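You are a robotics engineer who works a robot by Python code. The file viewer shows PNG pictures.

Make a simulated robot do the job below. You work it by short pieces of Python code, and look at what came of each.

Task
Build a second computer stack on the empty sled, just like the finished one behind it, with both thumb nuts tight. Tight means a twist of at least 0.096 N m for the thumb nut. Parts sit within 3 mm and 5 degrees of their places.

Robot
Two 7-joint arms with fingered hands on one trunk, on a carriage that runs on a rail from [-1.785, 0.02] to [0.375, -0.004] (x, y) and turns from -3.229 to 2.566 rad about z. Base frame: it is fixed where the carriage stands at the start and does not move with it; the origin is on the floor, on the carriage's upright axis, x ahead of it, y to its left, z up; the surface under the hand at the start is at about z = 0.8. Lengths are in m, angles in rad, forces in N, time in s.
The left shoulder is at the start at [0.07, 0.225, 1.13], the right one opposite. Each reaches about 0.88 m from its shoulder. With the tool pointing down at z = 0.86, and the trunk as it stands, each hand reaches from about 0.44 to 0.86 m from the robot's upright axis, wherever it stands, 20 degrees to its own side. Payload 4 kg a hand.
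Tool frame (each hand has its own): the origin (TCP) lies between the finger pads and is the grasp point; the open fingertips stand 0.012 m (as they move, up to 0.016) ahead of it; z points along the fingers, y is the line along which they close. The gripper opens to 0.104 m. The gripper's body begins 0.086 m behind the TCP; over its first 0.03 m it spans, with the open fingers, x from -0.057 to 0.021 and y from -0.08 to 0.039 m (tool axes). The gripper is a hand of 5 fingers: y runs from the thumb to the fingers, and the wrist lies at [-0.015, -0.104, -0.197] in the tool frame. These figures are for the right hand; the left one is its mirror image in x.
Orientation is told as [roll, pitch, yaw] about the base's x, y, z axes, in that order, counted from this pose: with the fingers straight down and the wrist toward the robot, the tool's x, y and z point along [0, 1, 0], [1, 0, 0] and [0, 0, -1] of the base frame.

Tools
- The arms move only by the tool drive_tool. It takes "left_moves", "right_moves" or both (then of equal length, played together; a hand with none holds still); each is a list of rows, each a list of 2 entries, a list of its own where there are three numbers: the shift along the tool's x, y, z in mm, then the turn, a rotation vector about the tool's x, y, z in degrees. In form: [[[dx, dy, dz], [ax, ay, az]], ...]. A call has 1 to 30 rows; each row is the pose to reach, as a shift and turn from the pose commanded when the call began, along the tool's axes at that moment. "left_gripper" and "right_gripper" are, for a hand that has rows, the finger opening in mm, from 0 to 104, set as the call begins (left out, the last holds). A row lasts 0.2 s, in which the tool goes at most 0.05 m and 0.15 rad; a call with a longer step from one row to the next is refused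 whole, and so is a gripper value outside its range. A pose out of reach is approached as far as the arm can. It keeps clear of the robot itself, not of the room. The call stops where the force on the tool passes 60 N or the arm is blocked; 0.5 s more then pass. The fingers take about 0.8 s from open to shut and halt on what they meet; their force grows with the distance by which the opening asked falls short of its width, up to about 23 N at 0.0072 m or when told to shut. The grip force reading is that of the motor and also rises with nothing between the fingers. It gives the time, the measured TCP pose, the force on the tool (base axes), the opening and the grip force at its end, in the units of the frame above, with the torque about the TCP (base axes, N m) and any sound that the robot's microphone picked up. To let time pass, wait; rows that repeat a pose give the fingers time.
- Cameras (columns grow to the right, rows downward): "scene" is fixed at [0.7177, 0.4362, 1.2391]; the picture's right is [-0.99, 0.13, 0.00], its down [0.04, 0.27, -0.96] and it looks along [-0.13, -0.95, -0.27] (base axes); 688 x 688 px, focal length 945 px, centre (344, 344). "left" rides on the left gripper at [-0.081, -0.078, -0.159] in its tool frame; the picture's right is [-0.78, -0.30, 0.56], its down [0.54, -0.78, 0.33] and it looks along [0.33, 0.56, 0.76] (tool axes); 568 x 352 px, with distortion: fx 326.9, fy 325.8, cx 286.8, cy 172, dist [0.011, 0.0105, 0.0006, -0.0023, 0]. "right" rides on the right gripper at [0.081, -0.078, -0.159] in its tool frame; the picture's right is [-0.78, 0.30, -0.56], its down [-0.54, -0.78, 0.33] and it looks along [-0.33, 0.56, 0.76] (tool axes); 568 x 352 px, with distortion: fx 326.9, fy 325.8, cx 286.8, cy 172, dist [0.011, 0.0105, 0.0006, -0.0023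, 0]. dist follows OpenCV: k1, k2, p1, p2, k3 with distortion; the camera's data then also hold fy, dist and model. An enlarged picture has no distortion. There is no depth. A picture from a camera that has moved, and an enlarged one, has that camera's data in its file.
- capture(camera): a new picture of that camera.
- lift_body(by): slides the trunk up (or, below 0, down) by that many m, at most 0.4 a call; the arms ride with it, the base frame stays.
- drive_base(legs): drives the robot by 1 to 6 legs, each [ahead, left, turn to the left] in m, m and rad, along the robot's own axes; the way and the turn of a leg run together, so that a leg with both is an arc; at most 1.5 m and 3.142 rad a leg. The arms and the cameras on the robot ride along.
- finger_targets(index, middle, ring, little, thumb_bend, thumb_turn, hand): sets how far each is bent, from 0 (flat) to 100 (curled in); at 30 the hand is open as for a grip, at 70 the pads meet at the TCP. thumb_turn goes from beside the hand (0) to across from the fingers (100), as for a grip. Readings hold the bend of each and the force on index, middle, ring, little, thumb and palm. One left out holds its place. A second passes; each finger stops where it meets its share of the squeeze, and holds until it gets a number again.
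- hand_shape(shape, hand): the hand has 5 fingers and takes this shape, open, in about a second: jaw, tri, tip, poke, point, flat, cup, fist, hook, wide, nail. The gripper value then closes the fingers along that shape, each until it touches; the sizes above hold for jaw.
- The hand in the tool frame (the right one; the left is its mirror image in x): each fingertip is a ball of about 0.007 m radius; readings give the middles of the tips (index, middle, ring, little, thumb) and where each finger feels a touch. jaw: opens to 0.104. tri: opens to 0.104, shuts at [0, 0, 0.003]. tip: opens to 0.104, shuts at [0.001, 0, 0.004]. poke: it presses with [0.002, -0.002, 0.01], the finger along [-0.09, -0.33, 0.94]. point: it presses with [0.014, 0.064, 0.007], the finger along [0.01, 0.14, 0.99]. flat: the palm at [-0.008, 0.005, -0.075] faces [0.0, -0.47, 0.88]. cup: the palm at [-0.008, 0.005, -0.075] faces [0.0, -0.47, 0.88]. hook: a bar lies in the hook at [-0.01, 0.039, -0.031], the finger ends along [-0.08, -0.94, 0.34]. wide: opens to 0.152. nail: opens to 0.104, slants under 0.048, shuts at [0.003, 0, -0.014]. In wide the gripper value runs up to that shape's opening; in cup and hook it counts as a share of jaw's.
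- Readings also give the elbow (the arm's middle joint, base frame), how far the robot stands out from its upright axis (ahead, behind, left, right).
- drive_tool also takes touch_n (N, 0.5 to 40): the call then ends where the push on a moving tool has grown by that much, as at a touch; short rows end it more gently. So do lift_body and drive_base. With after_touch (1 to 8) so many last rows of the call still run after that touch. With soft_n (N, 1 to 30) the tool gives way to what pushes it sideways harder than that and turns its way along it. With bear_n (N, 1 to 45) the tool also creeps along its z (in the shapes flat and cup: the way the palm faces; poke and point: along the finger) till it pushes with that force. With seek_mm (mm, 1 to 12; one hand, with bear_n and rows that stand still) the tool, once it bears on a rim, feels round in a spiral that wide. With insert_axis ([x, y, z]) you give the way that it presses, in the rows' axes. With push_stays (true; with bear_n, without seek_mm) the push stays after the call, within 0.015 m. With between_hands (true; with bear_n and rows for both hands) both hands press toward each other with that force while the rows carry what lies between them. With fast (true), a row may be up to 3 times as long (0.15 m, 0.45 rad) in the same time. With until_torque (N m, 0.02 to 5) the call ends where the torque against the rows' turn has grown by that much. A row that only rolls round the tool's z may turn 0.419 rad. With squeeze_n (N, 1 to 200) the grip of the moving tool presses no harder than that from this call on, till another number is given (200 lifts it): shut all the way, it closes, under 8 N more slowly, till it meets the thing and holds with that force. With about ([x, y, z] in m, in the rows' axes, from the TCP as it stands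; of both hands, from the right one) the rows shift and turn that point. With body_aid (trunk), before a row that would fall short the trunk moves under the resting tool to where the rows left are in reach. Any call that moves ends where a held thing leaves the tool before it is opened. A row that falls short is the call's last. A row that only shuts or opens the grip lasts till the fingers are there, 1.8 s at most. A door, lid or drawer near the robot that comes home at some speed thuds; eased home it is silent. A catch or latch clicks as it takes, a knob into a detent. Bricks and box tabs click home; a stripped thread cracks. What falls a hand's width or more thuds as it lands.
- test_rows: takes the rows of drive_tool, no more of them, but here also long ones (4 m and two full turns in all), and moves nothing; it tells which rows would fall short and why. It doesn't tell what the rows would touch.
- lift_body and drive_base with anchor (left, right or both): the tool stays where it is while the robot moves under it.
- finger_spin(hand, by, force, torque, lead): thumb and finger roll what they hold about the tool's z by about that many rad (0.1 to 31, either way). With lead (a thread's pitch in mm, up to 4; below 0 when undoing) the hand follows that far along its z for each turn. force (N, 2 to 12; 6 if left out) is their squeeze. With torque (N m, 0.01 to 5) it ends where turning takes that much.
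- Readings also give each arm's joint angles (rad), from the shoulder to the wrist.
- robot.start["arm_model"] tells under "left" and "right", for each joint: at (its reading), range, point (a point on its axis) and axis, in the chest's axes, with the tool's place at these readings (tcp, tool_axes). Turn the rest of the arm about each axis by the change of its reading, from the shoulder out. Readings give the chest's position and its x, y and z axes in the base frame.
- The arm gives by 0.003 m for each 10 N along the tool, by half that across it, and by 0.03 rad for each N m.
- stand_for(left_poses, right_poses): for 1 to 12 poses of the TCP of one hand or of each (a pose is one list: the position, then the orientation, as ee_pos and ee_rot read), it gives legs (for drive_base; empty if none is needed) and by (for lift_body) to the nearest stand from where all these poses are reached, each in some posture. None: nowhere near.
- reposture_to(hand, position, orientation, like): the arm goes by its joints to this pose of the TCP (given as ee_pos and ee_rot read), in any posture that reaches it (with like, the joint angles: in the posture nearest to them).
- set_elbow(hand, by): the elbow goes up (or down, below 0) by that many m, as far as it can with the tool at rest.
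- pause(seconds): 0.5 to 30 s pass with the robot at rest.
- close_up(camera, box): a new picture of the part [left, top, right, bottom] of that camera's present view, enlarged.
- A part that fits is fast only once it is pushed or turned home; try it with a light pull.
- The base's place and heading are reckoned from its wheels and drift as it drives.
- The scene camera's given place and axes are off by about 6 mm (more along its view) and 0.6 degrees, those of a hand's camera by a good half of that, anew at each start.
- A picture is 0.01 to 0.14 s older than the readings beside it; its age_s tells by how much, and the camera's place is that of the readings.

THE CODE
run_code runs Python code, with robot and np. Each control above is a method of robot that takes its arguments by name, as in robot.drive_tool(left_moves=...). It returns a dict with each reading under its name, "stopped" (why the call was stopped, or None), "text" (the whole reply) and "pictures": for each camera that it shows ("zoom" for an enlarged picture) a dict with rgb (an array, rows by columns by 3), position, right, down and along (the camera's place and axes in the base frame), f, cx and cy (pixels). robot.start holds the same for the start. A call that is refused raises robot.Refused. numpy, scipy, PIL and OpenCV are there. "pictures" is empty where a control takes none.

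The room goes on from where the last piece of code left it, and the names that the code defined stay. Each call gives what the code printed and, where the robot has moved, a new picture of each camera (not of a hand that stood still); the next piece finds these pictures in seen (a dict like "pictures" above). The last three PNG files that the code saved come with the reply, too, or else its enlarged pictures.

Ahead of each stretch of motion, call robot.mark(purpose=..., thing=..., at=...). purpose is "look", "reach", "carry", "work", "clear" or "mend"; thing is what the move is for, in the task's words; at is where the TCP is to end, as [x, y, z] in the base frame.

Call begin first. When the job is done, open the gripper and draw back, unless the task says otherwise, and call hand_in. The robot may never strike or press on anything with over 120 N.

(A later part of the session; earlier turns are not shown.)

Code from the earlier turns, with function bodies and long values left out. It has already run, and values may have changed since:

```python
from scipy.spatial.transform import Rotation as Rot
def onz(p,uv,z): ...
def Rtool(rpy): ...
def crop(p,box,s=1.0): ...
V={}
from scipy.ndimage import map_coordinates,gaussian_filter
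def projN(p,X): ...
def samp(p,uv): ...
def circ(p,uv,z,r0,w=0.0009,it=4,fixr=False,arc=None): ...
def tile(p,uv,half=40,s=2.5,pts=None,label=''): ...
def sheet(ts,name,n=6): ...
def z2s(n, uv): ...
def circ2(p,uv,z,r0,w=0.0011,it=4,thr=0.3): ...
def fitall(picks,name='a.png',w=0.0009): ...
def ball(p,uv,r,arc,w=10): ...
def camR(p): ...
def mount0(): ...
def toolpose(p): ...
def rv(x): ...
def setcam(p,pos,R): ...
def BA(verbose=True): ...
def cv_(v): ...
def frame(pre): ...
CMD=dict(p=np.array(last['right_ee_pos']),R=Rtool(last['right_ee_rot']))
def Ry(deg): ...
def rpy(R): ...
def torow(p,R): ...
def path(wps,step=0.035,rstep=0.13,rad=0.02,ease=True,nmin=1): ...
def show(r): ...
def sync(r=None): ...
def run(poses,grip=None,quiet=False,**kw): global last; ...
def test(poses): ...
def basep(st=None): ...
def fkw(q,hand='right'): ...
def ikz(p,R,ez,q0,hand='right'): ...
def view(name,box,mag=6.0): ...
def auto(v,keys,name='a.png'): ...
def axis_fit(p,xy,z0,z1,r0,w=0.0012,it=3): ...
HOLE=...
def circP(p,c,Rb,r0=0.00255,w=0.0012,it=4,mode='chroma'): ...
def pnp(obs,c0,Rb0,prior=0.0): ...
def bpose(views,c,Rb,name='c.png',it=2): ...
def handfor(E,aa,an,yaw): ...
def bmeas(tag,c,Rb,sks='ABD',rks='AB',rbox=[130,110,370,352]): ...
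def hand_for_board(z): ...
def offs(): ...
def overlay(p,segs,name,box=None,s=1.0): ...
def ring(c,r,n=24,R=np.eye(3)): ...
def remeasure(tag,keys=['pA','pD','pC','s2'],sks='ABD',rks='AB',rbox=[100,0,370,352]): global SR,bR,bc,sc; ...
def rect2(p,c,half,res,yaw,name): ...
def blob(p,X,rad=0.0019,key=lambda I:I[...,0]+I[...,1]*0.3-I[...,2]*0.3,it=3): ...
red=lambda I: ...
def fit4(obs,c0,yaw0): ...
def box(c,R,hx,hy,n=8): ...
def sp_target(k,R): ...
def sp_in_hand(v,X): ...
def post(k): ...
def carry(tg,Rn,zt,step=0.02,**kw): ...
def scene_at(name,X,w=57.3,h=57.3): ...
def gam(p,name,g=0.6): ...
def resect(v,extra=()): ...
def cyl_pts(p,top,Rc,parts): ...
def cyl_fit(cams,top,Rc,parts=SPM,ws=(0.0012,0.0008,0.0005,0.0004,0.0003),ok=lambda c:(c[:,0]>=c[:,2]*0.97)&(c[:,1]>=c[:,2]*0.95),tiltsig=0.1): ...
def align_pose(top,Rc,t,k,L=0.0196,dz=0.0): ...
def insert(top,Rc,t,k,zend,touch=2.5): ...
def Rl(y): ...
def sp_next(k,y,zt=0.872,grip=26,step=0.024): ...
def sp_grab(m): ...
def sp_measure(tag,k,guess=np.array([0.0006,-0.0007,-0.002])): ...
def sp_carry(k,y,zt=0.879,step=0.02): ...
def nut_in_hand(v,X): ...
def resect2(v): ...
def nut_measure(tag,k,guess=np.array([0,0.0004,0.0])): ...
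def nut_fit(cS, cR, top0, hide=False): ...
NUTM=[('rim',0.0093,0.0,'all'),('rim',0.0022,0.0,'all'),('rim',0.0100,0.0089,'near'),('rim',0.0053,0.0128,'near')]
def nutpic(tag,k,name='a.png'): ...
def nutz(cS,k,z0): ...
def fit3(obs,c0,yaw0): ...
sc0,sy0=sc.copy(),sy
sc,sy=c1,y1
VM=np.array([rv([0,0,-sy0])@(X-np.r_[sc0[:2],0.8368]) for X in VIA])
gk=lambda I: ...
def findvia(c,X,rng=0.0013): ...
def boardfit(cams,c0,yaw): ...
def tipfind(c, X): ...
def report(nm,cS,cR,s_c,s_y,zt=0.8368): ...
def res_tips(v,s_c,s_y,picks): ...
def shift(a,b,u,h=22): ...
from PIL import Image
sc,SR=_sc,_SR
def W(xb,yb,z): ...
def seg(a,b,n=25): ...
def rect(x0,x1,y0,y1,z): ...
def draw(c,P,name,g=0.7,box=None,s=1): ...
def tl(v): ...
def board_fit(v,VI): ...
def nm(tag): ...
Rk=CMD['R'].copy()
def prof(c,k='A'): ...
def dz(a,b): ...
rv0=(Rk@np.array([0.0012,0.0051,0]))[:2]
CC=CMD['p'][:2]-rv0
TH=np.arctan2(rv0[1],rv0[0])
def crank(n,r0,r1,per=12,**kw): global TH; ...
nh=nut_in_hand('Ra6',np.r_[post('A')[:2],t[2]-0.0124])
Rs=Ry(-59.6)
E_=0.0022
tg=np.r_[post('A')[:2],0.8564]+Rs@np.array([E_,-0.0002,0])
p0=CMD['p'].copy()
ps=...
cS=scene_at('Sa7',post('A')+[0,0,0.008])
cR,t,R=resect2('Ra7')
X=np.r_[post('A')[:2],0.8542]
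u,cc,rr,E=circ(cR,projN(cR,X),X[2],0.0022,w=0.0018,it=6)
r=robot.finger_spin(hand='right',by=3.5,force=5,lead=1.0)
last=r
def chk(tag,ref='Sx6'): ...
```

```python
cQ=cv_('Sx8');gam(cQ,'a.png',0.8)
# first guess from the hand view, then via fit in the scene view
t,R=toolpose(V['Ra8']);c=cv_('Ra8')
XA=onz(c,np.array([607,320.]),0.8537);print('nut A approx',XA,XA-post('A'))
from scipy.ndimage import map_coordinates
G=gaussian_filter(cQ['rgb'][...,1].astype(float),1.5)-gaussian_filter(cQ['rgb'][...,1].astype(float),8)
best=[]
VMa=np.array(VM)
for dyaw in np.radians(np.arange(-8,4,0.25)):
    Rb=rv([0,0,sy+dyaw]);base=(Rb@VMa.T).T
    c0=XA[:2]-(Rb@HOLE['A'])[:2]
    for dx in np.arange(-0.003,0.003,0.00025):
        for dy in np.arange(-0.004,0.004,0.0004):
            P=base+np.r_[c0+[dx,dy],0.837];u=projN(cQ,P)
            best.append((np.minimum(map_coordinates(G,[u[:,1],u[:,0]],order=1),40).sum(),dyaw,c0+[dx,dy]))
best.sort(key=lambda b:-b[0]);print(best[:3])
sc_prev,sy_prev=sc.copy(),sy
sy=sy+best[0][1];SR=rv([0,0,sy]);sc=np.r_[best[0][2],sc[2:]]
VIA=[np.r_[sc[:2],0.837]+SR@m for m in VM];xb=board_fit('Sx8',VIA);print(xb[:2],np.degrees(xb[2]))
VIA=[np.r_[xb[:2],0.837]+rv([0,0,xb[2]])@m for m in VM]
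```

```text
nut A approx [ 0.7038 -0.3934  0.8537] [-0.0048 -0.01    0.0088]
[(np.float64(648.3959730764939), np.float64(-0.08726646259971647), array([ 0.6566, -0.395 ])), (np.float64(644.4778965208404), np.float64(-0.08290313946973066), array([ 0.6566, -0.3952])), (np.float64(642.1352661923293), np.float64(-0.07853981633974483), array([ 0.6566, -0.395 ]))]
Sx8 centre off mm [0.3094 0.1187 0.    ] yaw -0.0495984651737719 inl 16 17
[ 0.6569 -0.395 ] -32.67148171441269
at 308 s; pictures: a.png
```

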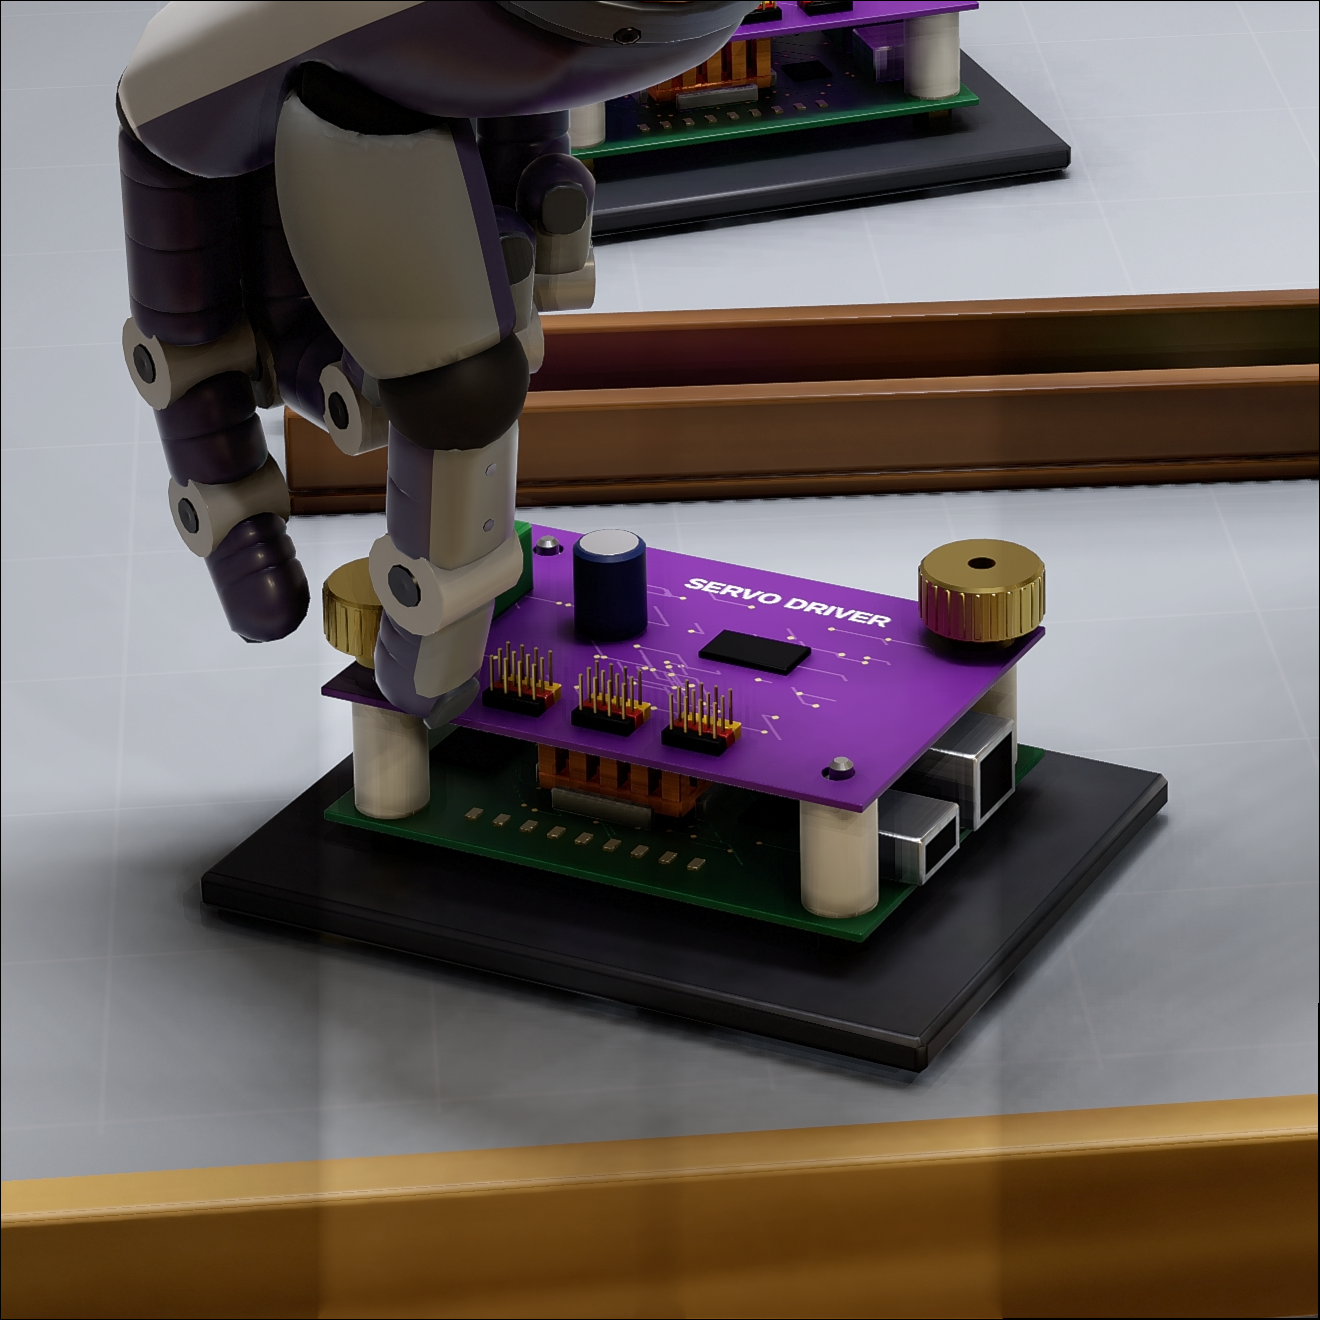

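```python
cQ=cv_('Sx8')
uC=circ(cQ,np.array([982,563.]),0.8501,0.0022,w=0.0012,it=5)[0];XC=onz(cQ,uC,0.8501);print('C',XC)
cR,t,R=resect2('Ra8');cS=cv_('Sa8')
uA=circ(cR,np.array([607,320.]),0.8537,0.0022,w=0.0015,it=6)[0]
top,Rc=cyl_fit([cS,cR],onz(cR,uA,0.8537),np.eye(3),parts=NUTM,ws=(0.0016,0.0012,0.0008,0.0005,0.0004,0.0003),ok=lambda c:(c[:,0]>=c[:,2]*1.3)&(c[:,1]>=c[:,2]*1.05))
print('A',top,np.degrees(Rc[:2,2]),'tool',t,R.T@(top-t),'AC',np.linalg.norm((top-XC)[:2]))
dd=(top-XC)[:2];sy=np.arctan2(dd[1],dd[0])-np.arctan2(52,80);SR=rv([0,0,sy]);sc=np.r_[(top[:2]+XC[:2])/2,sc[2:]]
print('sled',sc,np.degrees(sy),'from start',(sc-sc0)*1000,np.degrees(sy-sy0))
CL={'p':np.array(last['left_ee_pos']),'R':Rtool(last['left_ee_rot'])}
def lrow(p,R): return [(CL['R'].T@(np.array(p)-CL['p'])*1000).tolist(),np.degrees(Rot.from_matrix(CL['R'].T@R).as_rotvec()).tolist()]
POKE=np.array([-0.002,-0.002,0.010])
PH=W(-31,8,0.837);print(PH)
for yaw in (-35,-50,-65):
  for pit in (-30,-45):
    RL=Rtool(np.radians([0,pit,yaw]));pl=PH-RL@POKE;f=np.array([np.cos(np.radians(yaw)),np.sin(np.radians(yaw)),0])
    rows=[lrow(pl-0.13*f+[0,0,0.04],RL),lrow(pl+[0,0,0.01],RL),lrow(pl,RL)]
    o=robot.test_rows(left_moves=rows);print(yaw,pit,o['text'][:600].replace('\n',' | '))
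```

```text
C [ 0.6084 -0.395   0.8501]
resect 9 [ 0.1854 -0.8865  0.3253  0.0058  0.2952  0.6267] rms 0.028976138299710658
A [ 0.7039 -0.3946  0.8538] [0.5276 0.1684] tool [ 0.7107 -0.3834  0.8553] [-0.0115  0.0062  0.0015] AC 0.09551802047466901
sled [ 0.6561 -0.3948  0.84  ] -32.761858662993916 from start [-6.4665  1.5118 -1.8909] -12.659675097942825
[ 0.6344 -0.3713  0.837 ]
-35 -30 every row is in reach | left fingertips at the last pose, as now bent (base frame): [[0.67, -0.401, 0.873], [0.681, -0.388, 0.873], [0.69, -0.374, 0.877], [0.689, -0.354, 0.892], [0.59, -0.338, 0.816]]
-35 -45 every row is in reach | left fingertips at the last pose, as now bent (base frame): [[0.661, -0.395, 0.885], [0.672, -0.382, 0.885], [0.68, -0.367, 0.888], [0.676, -0.346, 0.899], [0.597, -0.342, 0.803]]
-50 -30 every row is in reach | left fingertips at the last pose, as now bent (base frame): [[0.661, -0.41, 0.873], [0.675, -0.4, 0.873], [0.687, -0.388, 0.877], [0.691, -0.369, 0.892], [0.6, -0.328, 0.816]]
-50 -45 left hand would fall short: row 1 (row 1: joint 4 at its end (1 is at the shoulder); short by 0.228 m and 0.663 rad; another posture of the arm reaches the last pose; with body_aid the robot looks for a place from which the rows are in reach) | left fingertips at the last pose, as now bent (base frame): [[0.654, -0.402, 0.885], [0.668, -0.392, 0.885], [0.68, -0.379, 0.888], [0.681, -0.358, 0.899], [0.605, -0.334, 0.803]]
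-65 -30 left hand would fall short: row 1 (row 1: joint 4 at its end (1 is at the shoulder); short by 0.179 m and 0.576 rad; another posture of the arm reaches the last pose; with body_aid the robot looks for a place from which the rows are in reach) | left fingertips at the last pose, as now bent (base frame): [[0.65, -0.416, 0.873], [0.666, -0.41, 0.873], [0.681, -0.402, 0.877], [0.689, -0.384, 0.892], [0.612, -0.321, 0.816]]
-65 -45 left hand would fall short: row 1, 2, 3 (row 1: joint 4 at its end (1 is at the shoulder); short by 0.242 m and 0.855 rad; another posture of the arm reaches the last pose; with body_aid the robot looks for a place from which the rows are in reach) | left fingertips at the last pose, as now bent (base frame): [[0.645, -0.406, 0.885], [0.661, -0.4, 0.885], [0.676, -0.391, 0.888], [0.683, -0.37, 0.899], [0.615, -0.328, 0.803]]
at 308 s; pictures: scene, c.png
```

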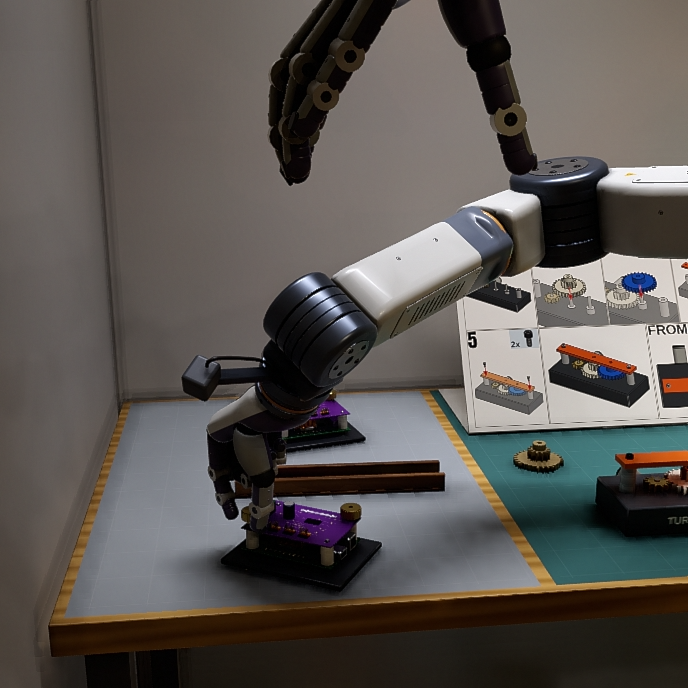

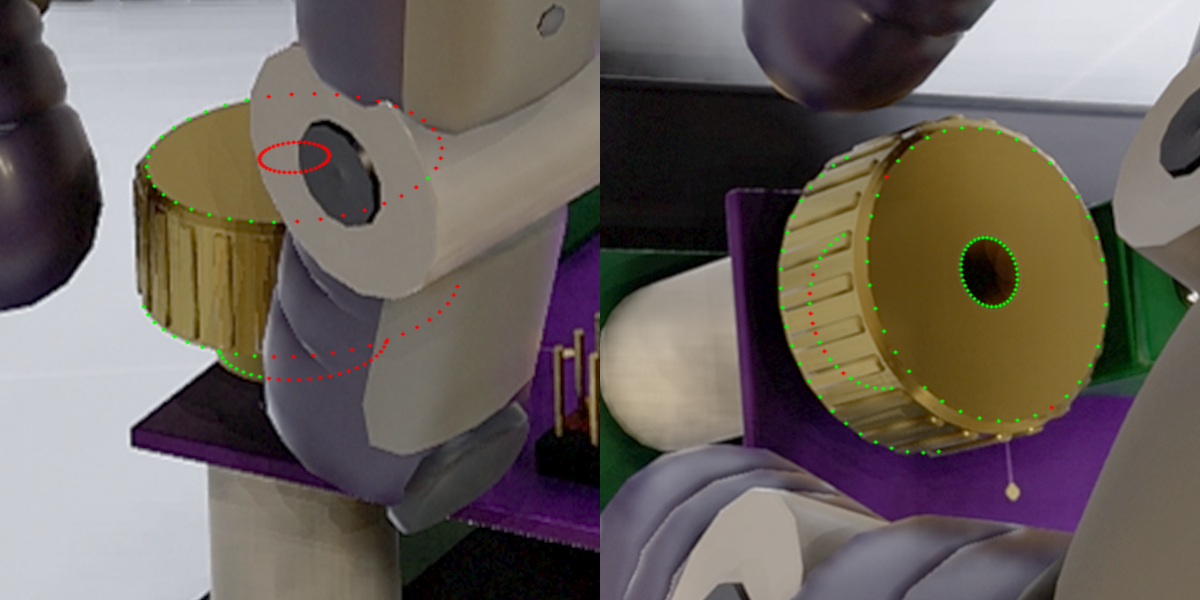

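```python
def lpath(wps,**kw):
    sv=dict(CMD);CMD.update(CL)
    try: return path(wps,**kw)
    finally: CMD.update(sv)
def chain(pts,n=4):
    o=[]
    for a,b in zip(pts[:-1],pts[1:]): o+=list(np.linspace(a,b,n,endpoint=False))
    return o+[np.array(pts[-1])]
def handS(kind):
    S=[]
    for x in (0.008,-0.012,-0.03,-0.045):
        S+=chain([(x,0.026,-0.085,0.014),(x*0.7-0.004,-0.035,-0.13,0.024),(-0.015,-0.085,-0.17,0.036)])
    for x in (-0.012,-0.03,-0.046): S+=chain([(x,0.026,-0.085,0.013),(x,0.028,-0.042,0.011),(x,0.0,-0.03,0.01),(x,-0.008,-0.058,0.009)],2)
    if kind=='R':
        S+=chain([(0.006,0.016,0.004,0.012),(0.005,0.028,-0.016,0.012),(0.005,0.038,-0.04,0.011),(0.008,0.026,-0.085,0.014)],2)
        S+=chain([(0,-0.016,0.003,0.013),(0,-0.03,-0.02,0.014),(0,-0.042,-0.05,0.014),(0,-0.05,-0.085,0.022),(0,-0.055,-0.12,0.026)],2)
    else:
        S+=chain([(0.001,0.001,0.003,0.007),(0.003,0.01,-0.018,0.009),(0.005,0.02,-0.042,0.01),(0.008,0.026,-0.085,0.014)],2)
        S+=chain([(-0.01,-0.02,-0.035,0.01),(0,-0.04,-0.05,0.014),(0,-0.04,-0.085,0.02),(0,-0.055,-0.12,0.026)],2)
    S+=[(-0.015,-0.104,-0.197,0.06),(0.081,-0.078,-0.165,0.028),(0.04,-0.085,-0.17,0.015)]
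    S=np.array(S,float)
    if kind=='L': S[:,0]*=-1
    return S
SRH,SLH=handS('R'),handS('L')
def place(S,p,R): return np.c_[p+S[:,:3]@R.T,S[:,3]]
def rightS(p,R):
    A=place(SRH,p,R);w=p+R@[-0.015,-0.104,-0.197];return np.r_[A,np.c_[np.linspace(w,last['right_elbow'],10),np.full(10,0.05)]]
def clear(A,B): return (np.linalg.norm(A[:,None,:3]-B[None,:,:3],axis=2)-A[:,3:]-B[None,:,3]).min()
Rs2=Ry(np.degrees(sy)-33);tgR=np.r_[post('A')[:2],0.8545]+Rs2@[0.0015,0,0]
RN=np.r_[rightS(CMD['p'],CMD['R']),rightS(tgR,Rs2)]
RD=lambda pit,yaw,roll=0:Rtool(np.radians([roll,pit,yaw]))
for pit,yaw in ((-40,-35),(-45,-35),(-45,-40),(-50,-35)):
    RL=RD(pit,yaw);pl=PH-RL@POKE
    wps=[([0.665,-0.15,0.90],RD(-22,-22)),([0.60,-0.29,0.852],RL),(pl+[0,0,0.014],RL)]
    ps=lpath(wps,step=0.04,rad=0.05)
    o=robot.test_rows(left_moves=[lrow(*q) for q in ps]+[lrow(pl,RL)])
    print(pit,yaw,len(ps),o['text'][:330].replace('\n',' | '))
    print('  clear',[int(1000*clear(place(SLH,*q),RN)) for q in ps+[(pl,RL)]])
    print('  low',[int(1000*min([s[2]-s[3] for s in place(SLH,*q) if s[1]-s[3]<-0.27]+[2])) for q in ps+[(pl,RL)]])
print(o.keys())
```

```text
-40 -35 17 every row is in reach | left fingertips at the last pose, as now bent (base frame): [[0.665, -0.397, 0.881], [0.676, -0.384, 0.881], [0.684, -0.369, 0.885], [0.681, -0.349, 0.897], [0.594, -0.341, 0.807]]
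  clear [209, 184, 161, 143, 126, 111, 96, 86, 78, 69, 58, 53, 58, 58, 40, 19, 10, 17]
  low [2000, 2000, 2000, 2000, 2000, 2000, 2000, 2000, 2000, 2000, 2000, 2000, 851, 846, 847, 850, 851, 837]
-45 -35 17 every row is in reach | left fingertips at the last pose, as now bent (base frame): [[0.661, -0.395, 0.885], [0.672, -0.382, 0.885], [0.68, -0.367, 0.888], [0.676, -0.346, 0.899], [0.597, -0.342, 0.803]]
  clear [209, 184, 161, 143, 126, 111, 96, 86, 78, 70, 60, 57, 63, 65, 44, 24, 16, 22]
  low [2000, 2000, 2000, 2000, 2000, 2000, 2000, 2000, 2000, 2000, 2000, 2000, 852, 846, 847, 850, 851, 837]
-45 -40 17 every row is in reach | left fingertips at the last pose, as now bent (base frame): [[0.659, -0.397, 0.885], [0.671, -0.385, 0.885], [0.681, -0.371, 0.888], [0.678, -0.349, 0.9], [0.599, -0.339, 0.803]]
  clear [209, 184, 161, 143, 126, 111, 96, 86, 78, 70, 60, 58, 64, 63, 42, 20, 12, 18]
  low [2000, 2000, 2000, 2000, 2000, 2000, 2000, 2000, 2000, 2000, 2000, 2000, 852, 846, 847, 850, 851, 837]
-50 -35 17 every row is in reach | left fingertips at the last pose, as now bent (base frame): [[0.658, -0.393, 0.888], [0.669, -0.38, 0.888], [0.677, -0.364, 0.891], [0.672, -0.342, 0.901], [0.599, -0.344, 0.799]]
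  clear [209, 184, 161, 142, 126, 110, 96, 86, 78, 70, 62, 61, 69, 72, 50, 30, 21, 27]
  low [2000, 2000, 2000, 2000, 2000, 2000, 2000, 2000, 2000, 2000, 2000, 2000, 852, 842, 843, 844, 845, 831]
dict_keys(['stopped', 'text', 'every row is in reach', 'left fingertips at the last pose, as now bent (base frame)', 'pictures'])
at 308 s; pictures: scene
```

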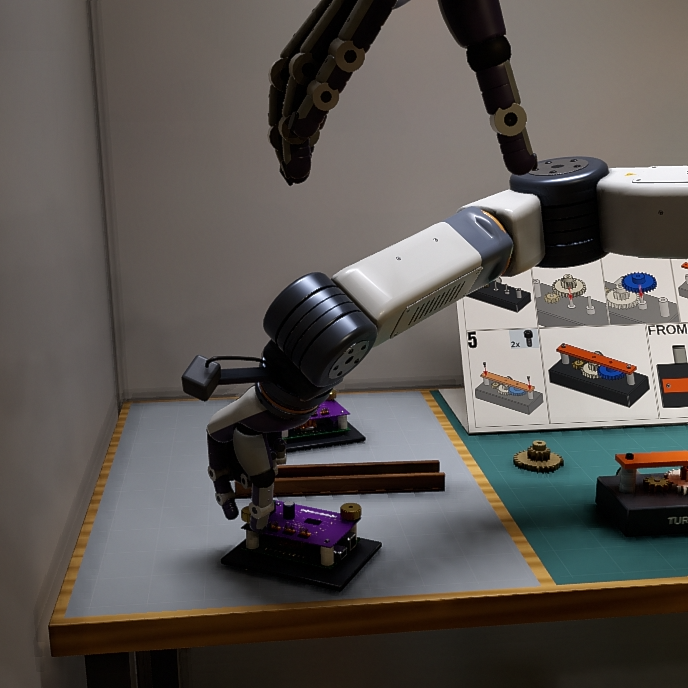

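```python
PH=W(-35,5,0.837);RL=RD(-45,-31);pl=PH-RL@POKE
robot.mark(purpose='reach',thing='the stack on the sled, to hold it down',at=pl.tolist())
r=robot.hand_shape(shape='poke',hand='left');last=r
print(r['left_fingertips'],r['left_bend'],r['left_ee_pos'])
wps=[([0.665,-0.15,0.90],RD(-22,-20)),([0.595,-0.29,0.852],RL),(pl+[0,0,0.013],RL)]
ps=lpath(wps,step=0.04,rad=0.05)
o=robot.test_rows(left_moves=[lrow(*q) for q in ps]+[lrow(pl,RL)]);print(o['text'])
print('clear',[int(1000*clear(place(SLH,*q),RN)) for q in ps+[(pl,RL)]])
print('vs right yaw',[(y,int(1000*clear(place(SLH,pl,RL),rightS(tgR-[0,0,0.006],Ry(y))))) for y in (-55,-65,-75,-85,-95)])
for q in ps[-5:]+[(pl,RL)]:
    T=q[0]+np.array(r['left_fingertips'])@q[1].T
    print(np.round(np.c_[((T-np.r_[sc[:2],0])@SR)[:,:2]*1000,T[:,2]*1000]).astype(int).tolist())
Image.fromarray(robot.close_up(camera='scene',box=[250,0,560,220])['pictures']['zoom']['rgb']).save('a.png')
```

```text
[[-0.0015, 0.0059, 0.004], [0.0089, -0.0041, -0.0445], [0.0245, -0.007, -0.0501], [0.0383, -0.0092, -0.0556], [-0.0111, 0.0021, -0.039]] [69.0, 92.0, 92.0, 93.0, 100.0, 93.0] [0.6236, -0.0507, 1.2058]
every row is in reach
left fingertips at the last pose, as now bent (base frame): [[0.629, -0.371, 0.847], [0.599, -0.34, 0.875], [0.602, -0.323, 0.876], [0.604, -0.309, 0.88], [0.596, -0.362, 0.875]]
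clear [209, 184, 161, 142, 126, 110, 96, 86, 78, 69, 59, 58, 65, 68, 50, 32, 23, 29]
vs right yaw [(-55, 25), (-65, 28), (-75, 33), (-85, 33), (-95, 29)]
[[-102, 79, 861], [-142, 88, 891], [-149, 103, 893], [-155, 116, 896], [-132, 68, 891]]
[[-88, 49, 857], [-129, 59, 884], [-136, 74, 886], [-142, 88, 888], [-120, 39, 884]]
[[-64, 27, 857], [-105, 36, 884], [-112, 51, 886], [-118, 65, 888], [-96, 16, 885]]
[[-43, 12, 859], [-84, 21, 886], [-91, 36, 888], [-97, 50, 890], [-75, 1, 887]]
[[-34, 6, 860], [-75, 15, 887], [-82, 30, 889], [-88, 44, 891], [-66, -5, 888]]
[[-34, 6, 847], [-75, 15, 874], [-82, 30, 876], [-88, 44, 878], [-66, -5, 875]]
at 309 s; pictures: scene, left, a.png
```

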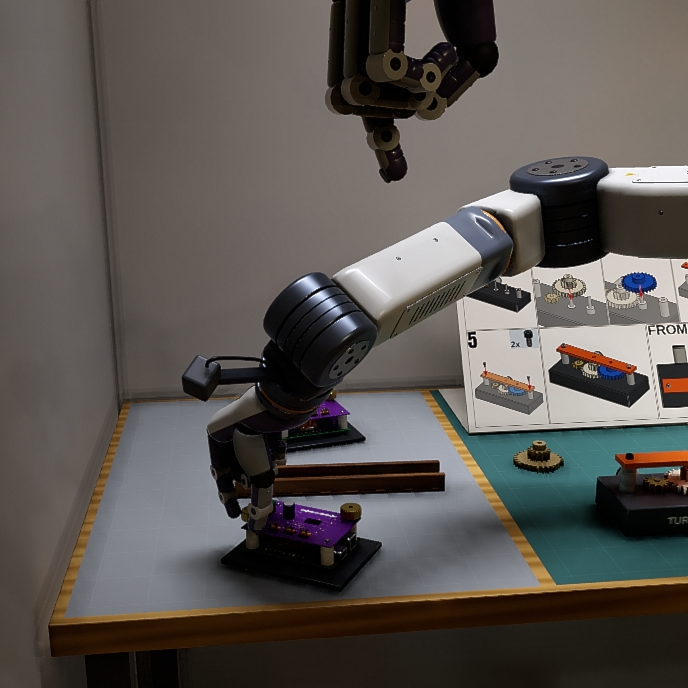

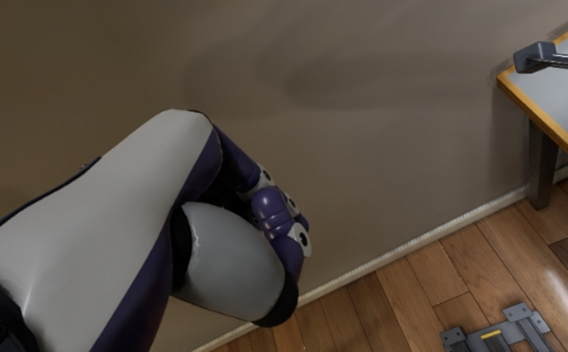

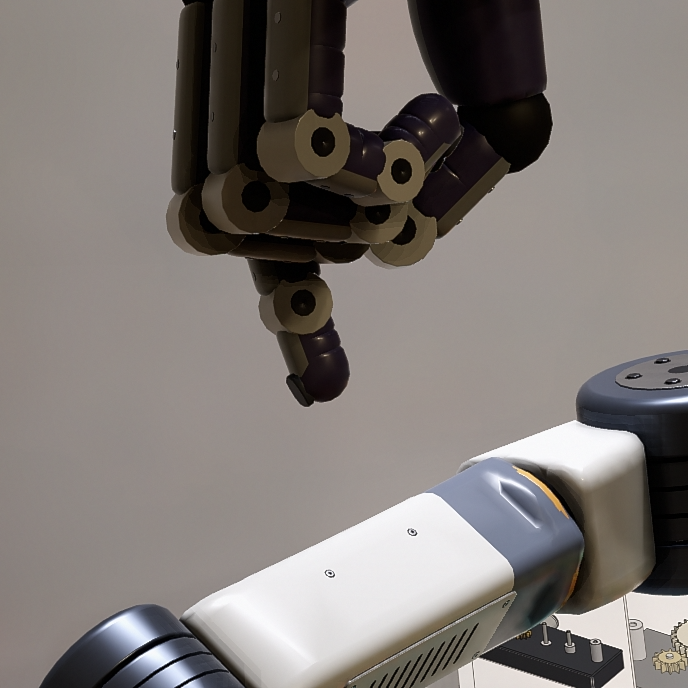

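```python
def lrun(poses,**kw):
    global last
    r=robot.drive_tool(left_moves=[lrow(*q) for q in poses],**kw);last=r
    CL['p'],CL['R']=np.array(poses[-1][0]),poses[-1][1];lshow(r);return r
def lshow(r):
    print('t',r['time_s'],'stopped:',r['stopped'],'| Lpos',r['left_ee_pos'],np.round(np.degrees(r['left_ee_rot']),1),'cmd',CL['p'],'F',r['left_contact_force'],'ff',r['left_finger forces'],'tip',r['left_fingertips'][0],'touch',r.get('left_touch'),'q',r['left_joint angles'],'elbow',r['left_elbow'],'| R',r['right_ee_pos'],r['right_contact_force'],[l for l in r['text'].split('\n') if 'heard' in l or 'push' in l])
wps=[([0.665,-0.15,0.90],RD(-22,-20)),([0.595,-0.29,0.852],RL),(pl+[0,0,0.007],RL)]
r=lrun(lpath(wps,step=0.04,rad=0.05))
cQ=scene_at('Sx9',np.r_[sc[:2],0.88],w=130,h=130);gam(cQ,'a.png',0.7)
```

```text
t 313.1 stopped: None | Lpos [0.6252, -0.3656, 0.8535] [  0.3 -44.8 -31.2] cmd [ 0.6256 -0.367   0.8525] F [0.6, -0.5, 1.2] ff [0.0, 0.1, 0.1, 0.0, 0.1, 0.0] tip [-0.0026, -0.001, 0.0029] touch None q [1.251, 0.03, -1.95, 1.703, -0.183, -1.721, 1.918] elbow [0.6415, -0.009, 1.0263] | R [0.7106, -0.3835, 0.8551] [-0.2, 0.1, -0.2] []
at 313 s; pictures: scene, left, a.png
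```

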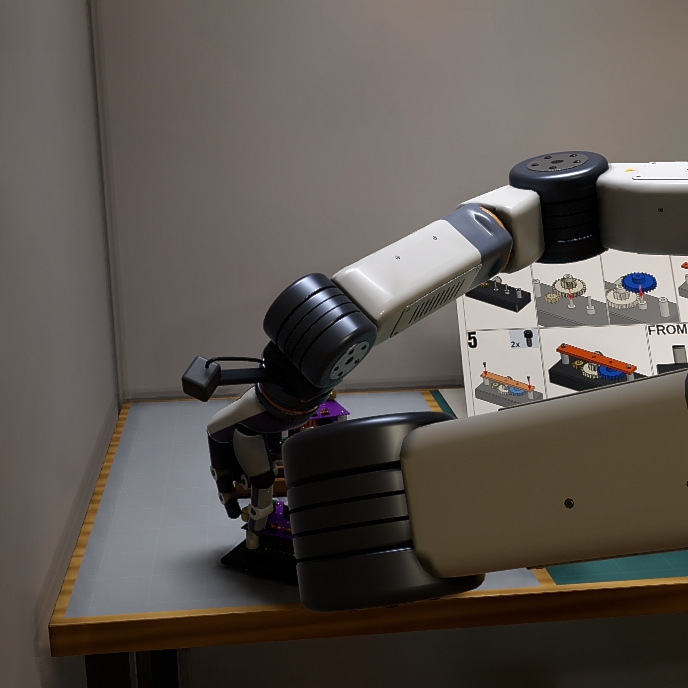

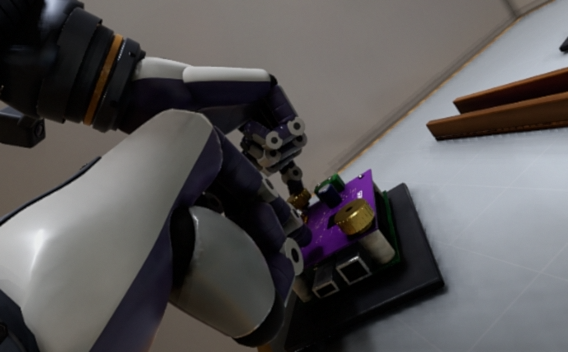

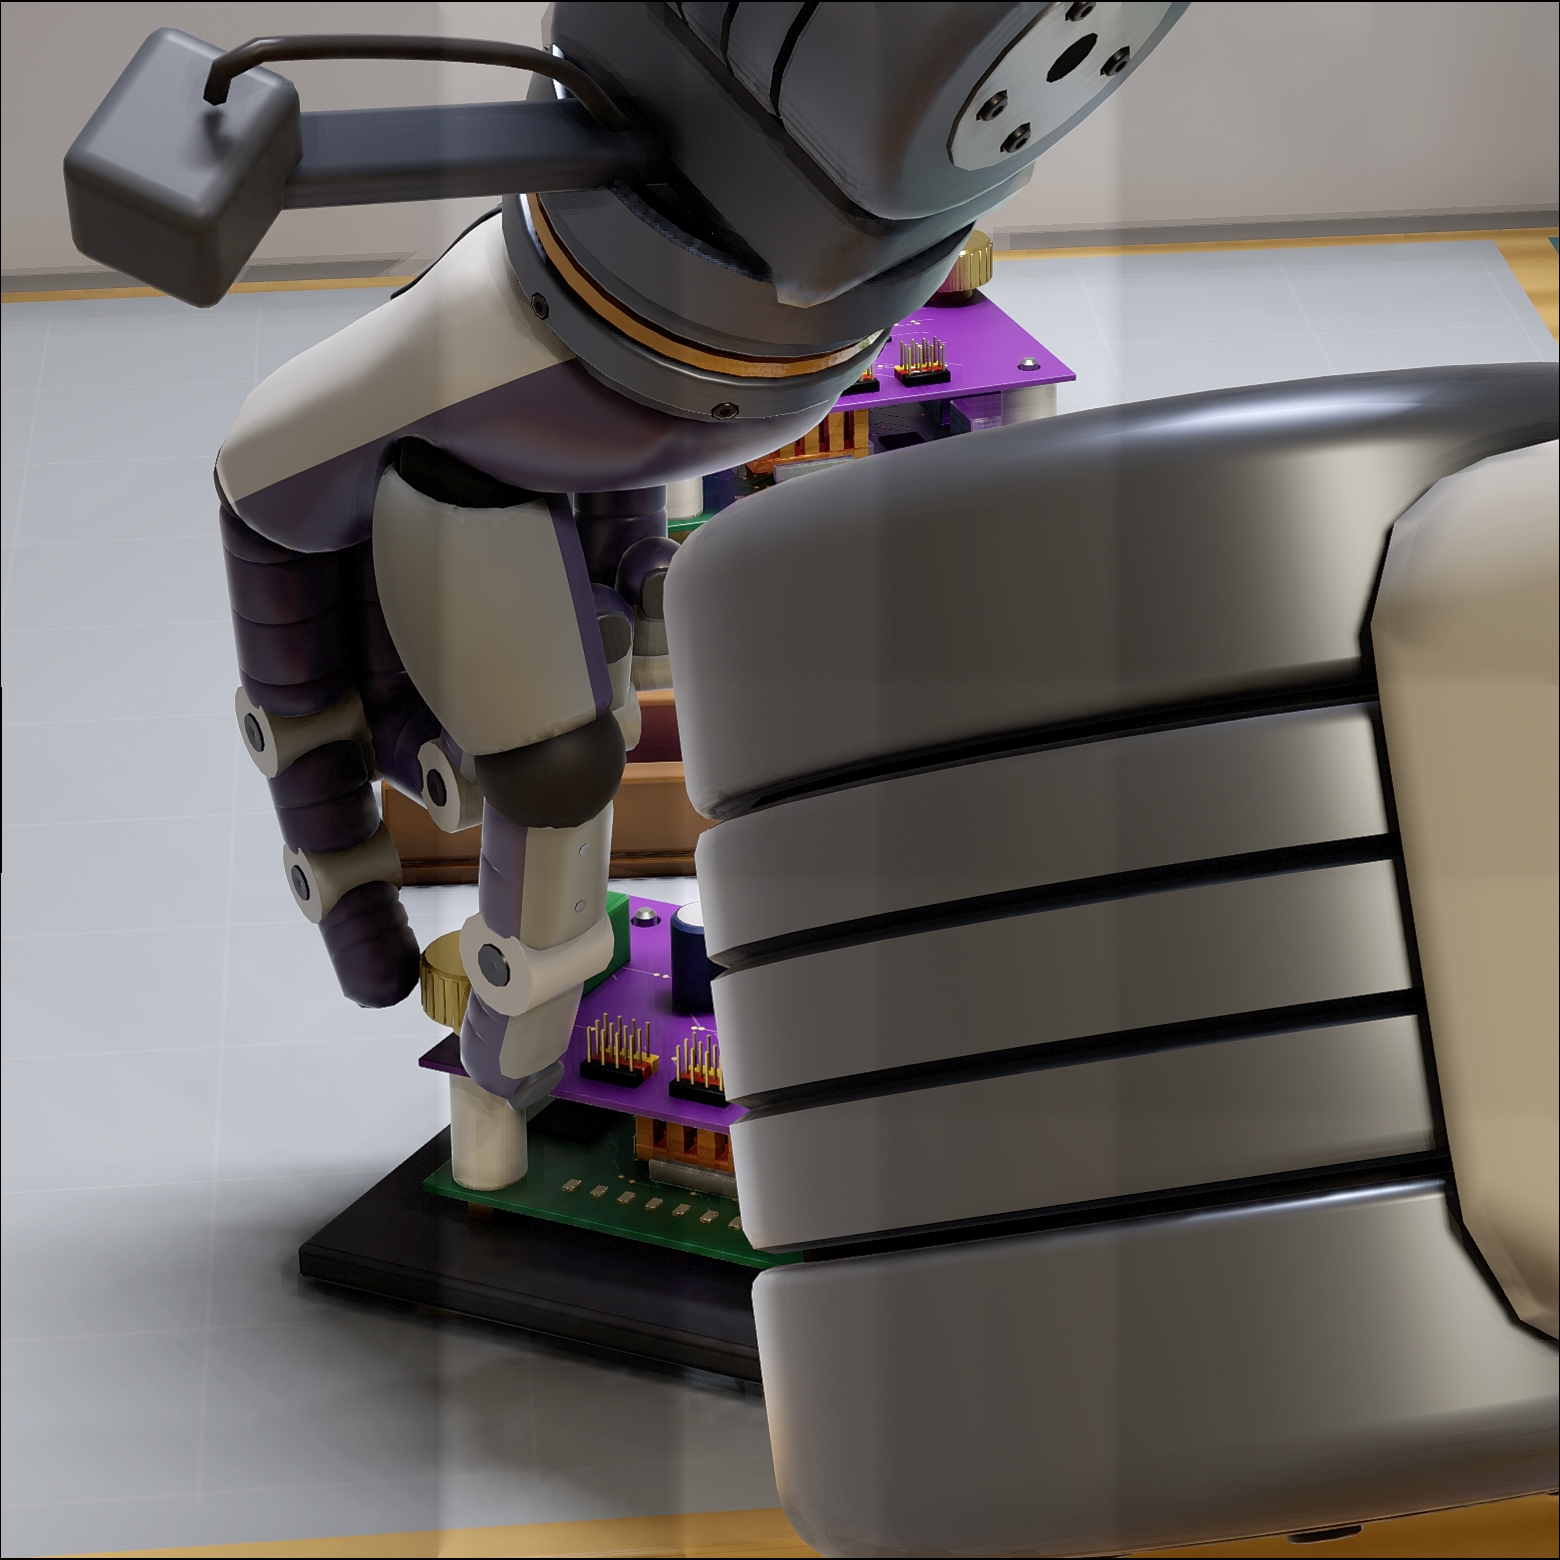

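```python
CMD['p']=np.array([0.7107,-0.3834,0.8553])
Rs=Ry(-65.5);tgR=np.r_[post('A')[:2],0.8550]+Rs@[0.0013,-0.0002,0]
p0=CMD['p'].copy()
rp=[(p0,CMD['R']),(p0*0.7+tgR*0.3,Ry(-61.5)),(p0*0.25+tgR*0.75,Ry(-64)),(tgR,Rs)]
l0=CL['p'].copy();l1=l0+SR@[0.0055,0,0]+[0,0,-0.004]
lp=[(l0+(l1-l0)*s,RL) for s in (0.3,0.6,0.85,1)]
robot.mark(purpose='mend',thing='second thumb nut, with the sled held down',at=tgR.tolist())
r=run(rp,grip=30,left_moves=[lrow(*q) for q in lp]);CL['p']=l1;lshow(r)
robot.mark(purpose='work',thing='the stack on the sled, to hold it down',at=(l1+[0,0,-0.005]).tolist())
r=lrun([(l1,RL)]*8,bear_n=12,insert_axis=(RL.T@[0,0,-1.]).tolist(),push_stays=True)
print(r['text'][-500:])
def seeA(tag,z0=0.8538):
    cS=scene_at('Sa'+tag,post('A')+[0,0,0.008]);gam(crop(cS,[144,154,544,534],2.2),'a.png',0.7)
    view('Ra'+tag,[180,170,380,352],5.0);gam(V['Ra'+tag],'b.png',0.7)
    cR,t,R=resect2('Ra'+tag)
    uA=circ(cR,projN(cR,np.r_[post('A')[:2],z0]),z0,0.0022,w=0.0018,it=6)[0]
    top,Rc=cyl_fit([cS,cR],onz(cR,uA,z0),np.eye(3),parts=NUTM,ws=(0.0016,0.0012,0.0008,0.0005,0.0004,0.0003),ok=lambda c:(c[:,0]>=c[:,2]*1.3)&(c[:,1]>=c[:,2]*1.05))
    print('nut top',top,'-post mm',(top-post('A'))[:2]*1000,'tilt',np.degrees(Rc[:2,2]),'tool',t,'in tool',R.T@(top-t))
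    return top,t,R
seeA('10');
Image.fromarray(robot.close_up(camera='left',box=[220,130,460,300])['pictures']['zoom']['rgb']).save('c.png')
```

```text
t 314.2 stopped: None | pos [0.7049, -0.3934, 0.8542] rot deg [  0.     0.11 -65.26] | cmd [ 0.705  -0.3938  0.855 ] [  0.    0.  -65.5]
  F [0.0, 0.4, -0.5] T [-0.01, 0.01, 0.0] gap 0.0285 grip 0.0 ff [0.0, 0.0, 0.0, 0.1, 0.0, 0.0] bend [58.0, 93.0, 95.0, 96.0, 59.0, 100.0]
  tips [[0.0002, 0.0214, 0.0042], [-0.0087, -0.0037, -0.0467], [-0.0252, -0.0065, -0.0561], [-0.0358, -0.0076, -0.0616], [-0.0003, -0.0228, 0.0031]] 
  q [1.525, 0.325, -1.775, 1.477, 0.92, -1.513, 1.868] elbow [0.3868, -0.4731, 1.1211] chest [0.1962, -0.002, 1.1421]
  >> ["left joints allow a turn about the tool's z of: [1.92, -1.047]", "right joints allow a turn about the tool's z of: [1.396, -2.967]"]
t 314.2 stopped: None | Lpos [0.629, -0.3702, 0.8495] [  0.3 -44.8 -31.2] cmd [ 0.6302 -0.37    0.8485] F [0.0, -0.4, 0.2] ff [0.0, 0.0, 0.0, 0.0, 0.1, 0.0] tip [-0.0026, -0.001, 0.0029] touch None q [1.244, 0.026, -1.951, 1.681, -0.188, -1.703, 1.925] elbow [0.6434, -0.0095, 1.0256] | R [0.7049, -0.3934, 0.8542] [0.0, 0.4, -0.5] []
t 316.0 stopped: None | Lpos [0.6264, -0.3686, 0.8427] [ -0.2 -45.4 -31.2] cmd [ 0.6302 -0.37    0.8485] F [-0.9, 1.6, 13.0] ff [12.2, 0.1, 0.0, 0.1, 0.1, 0.0] tip [-0.0024, 0.0023, 0.0032] touch [[-0.0016, -0.001, 0.0054], None, None, None, None] q [1.225, 0.024, -1.96, 1.663, -0.215, -1.698, 1.936] elbow [0.6387, -0.0116, 1.0191] | R [0.704, -0.391, 0.8569] [0.2, -0.4, 0.1] ['heard: snap']
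358, -0.0076, -0.0616], [-0.0003, -0.0228, 0.0031]]
right_joint angles: [1.525, 0.325, -1.777, 1.477, 0.918, -1.513, 1.866]
right_elbow: [0.3868, -0.4731, 1.1211]
left joints allow a turn about the tool's z of: [2.094, -1.047]
trunk travel left (down, up): [-0.636, 0.304]
robot x, y, heading: [0.1968, -0.0049, -0.521]
stands out: [0.679, 1.981, 0.306, 1.188]
chest position: [0.195, 0.0, 1.1403]
chest axes: [[0.8665, -0.4992, 0.0017], [0.4992, 0.8665, -0.0004], [-0.0013, 0.0011, 1.0]]
heard: snap
resect 7 [-0.109  -1.0128 -0.6769 -0.1281 -0.0121 -0.1306] rms 0.03216175356892123
nut top [ 0.7039 -0.3946  0.8537] -post mm [ 0.0267 -0.0688] tilt [-0.9034  0.5883] tool [ 0.7035 -0.3923  0.8562] in tool [-0.0006  0.0023  0.0025]
at 316 s; pictures: scene, right, left, a.png, b.png, c.png
```

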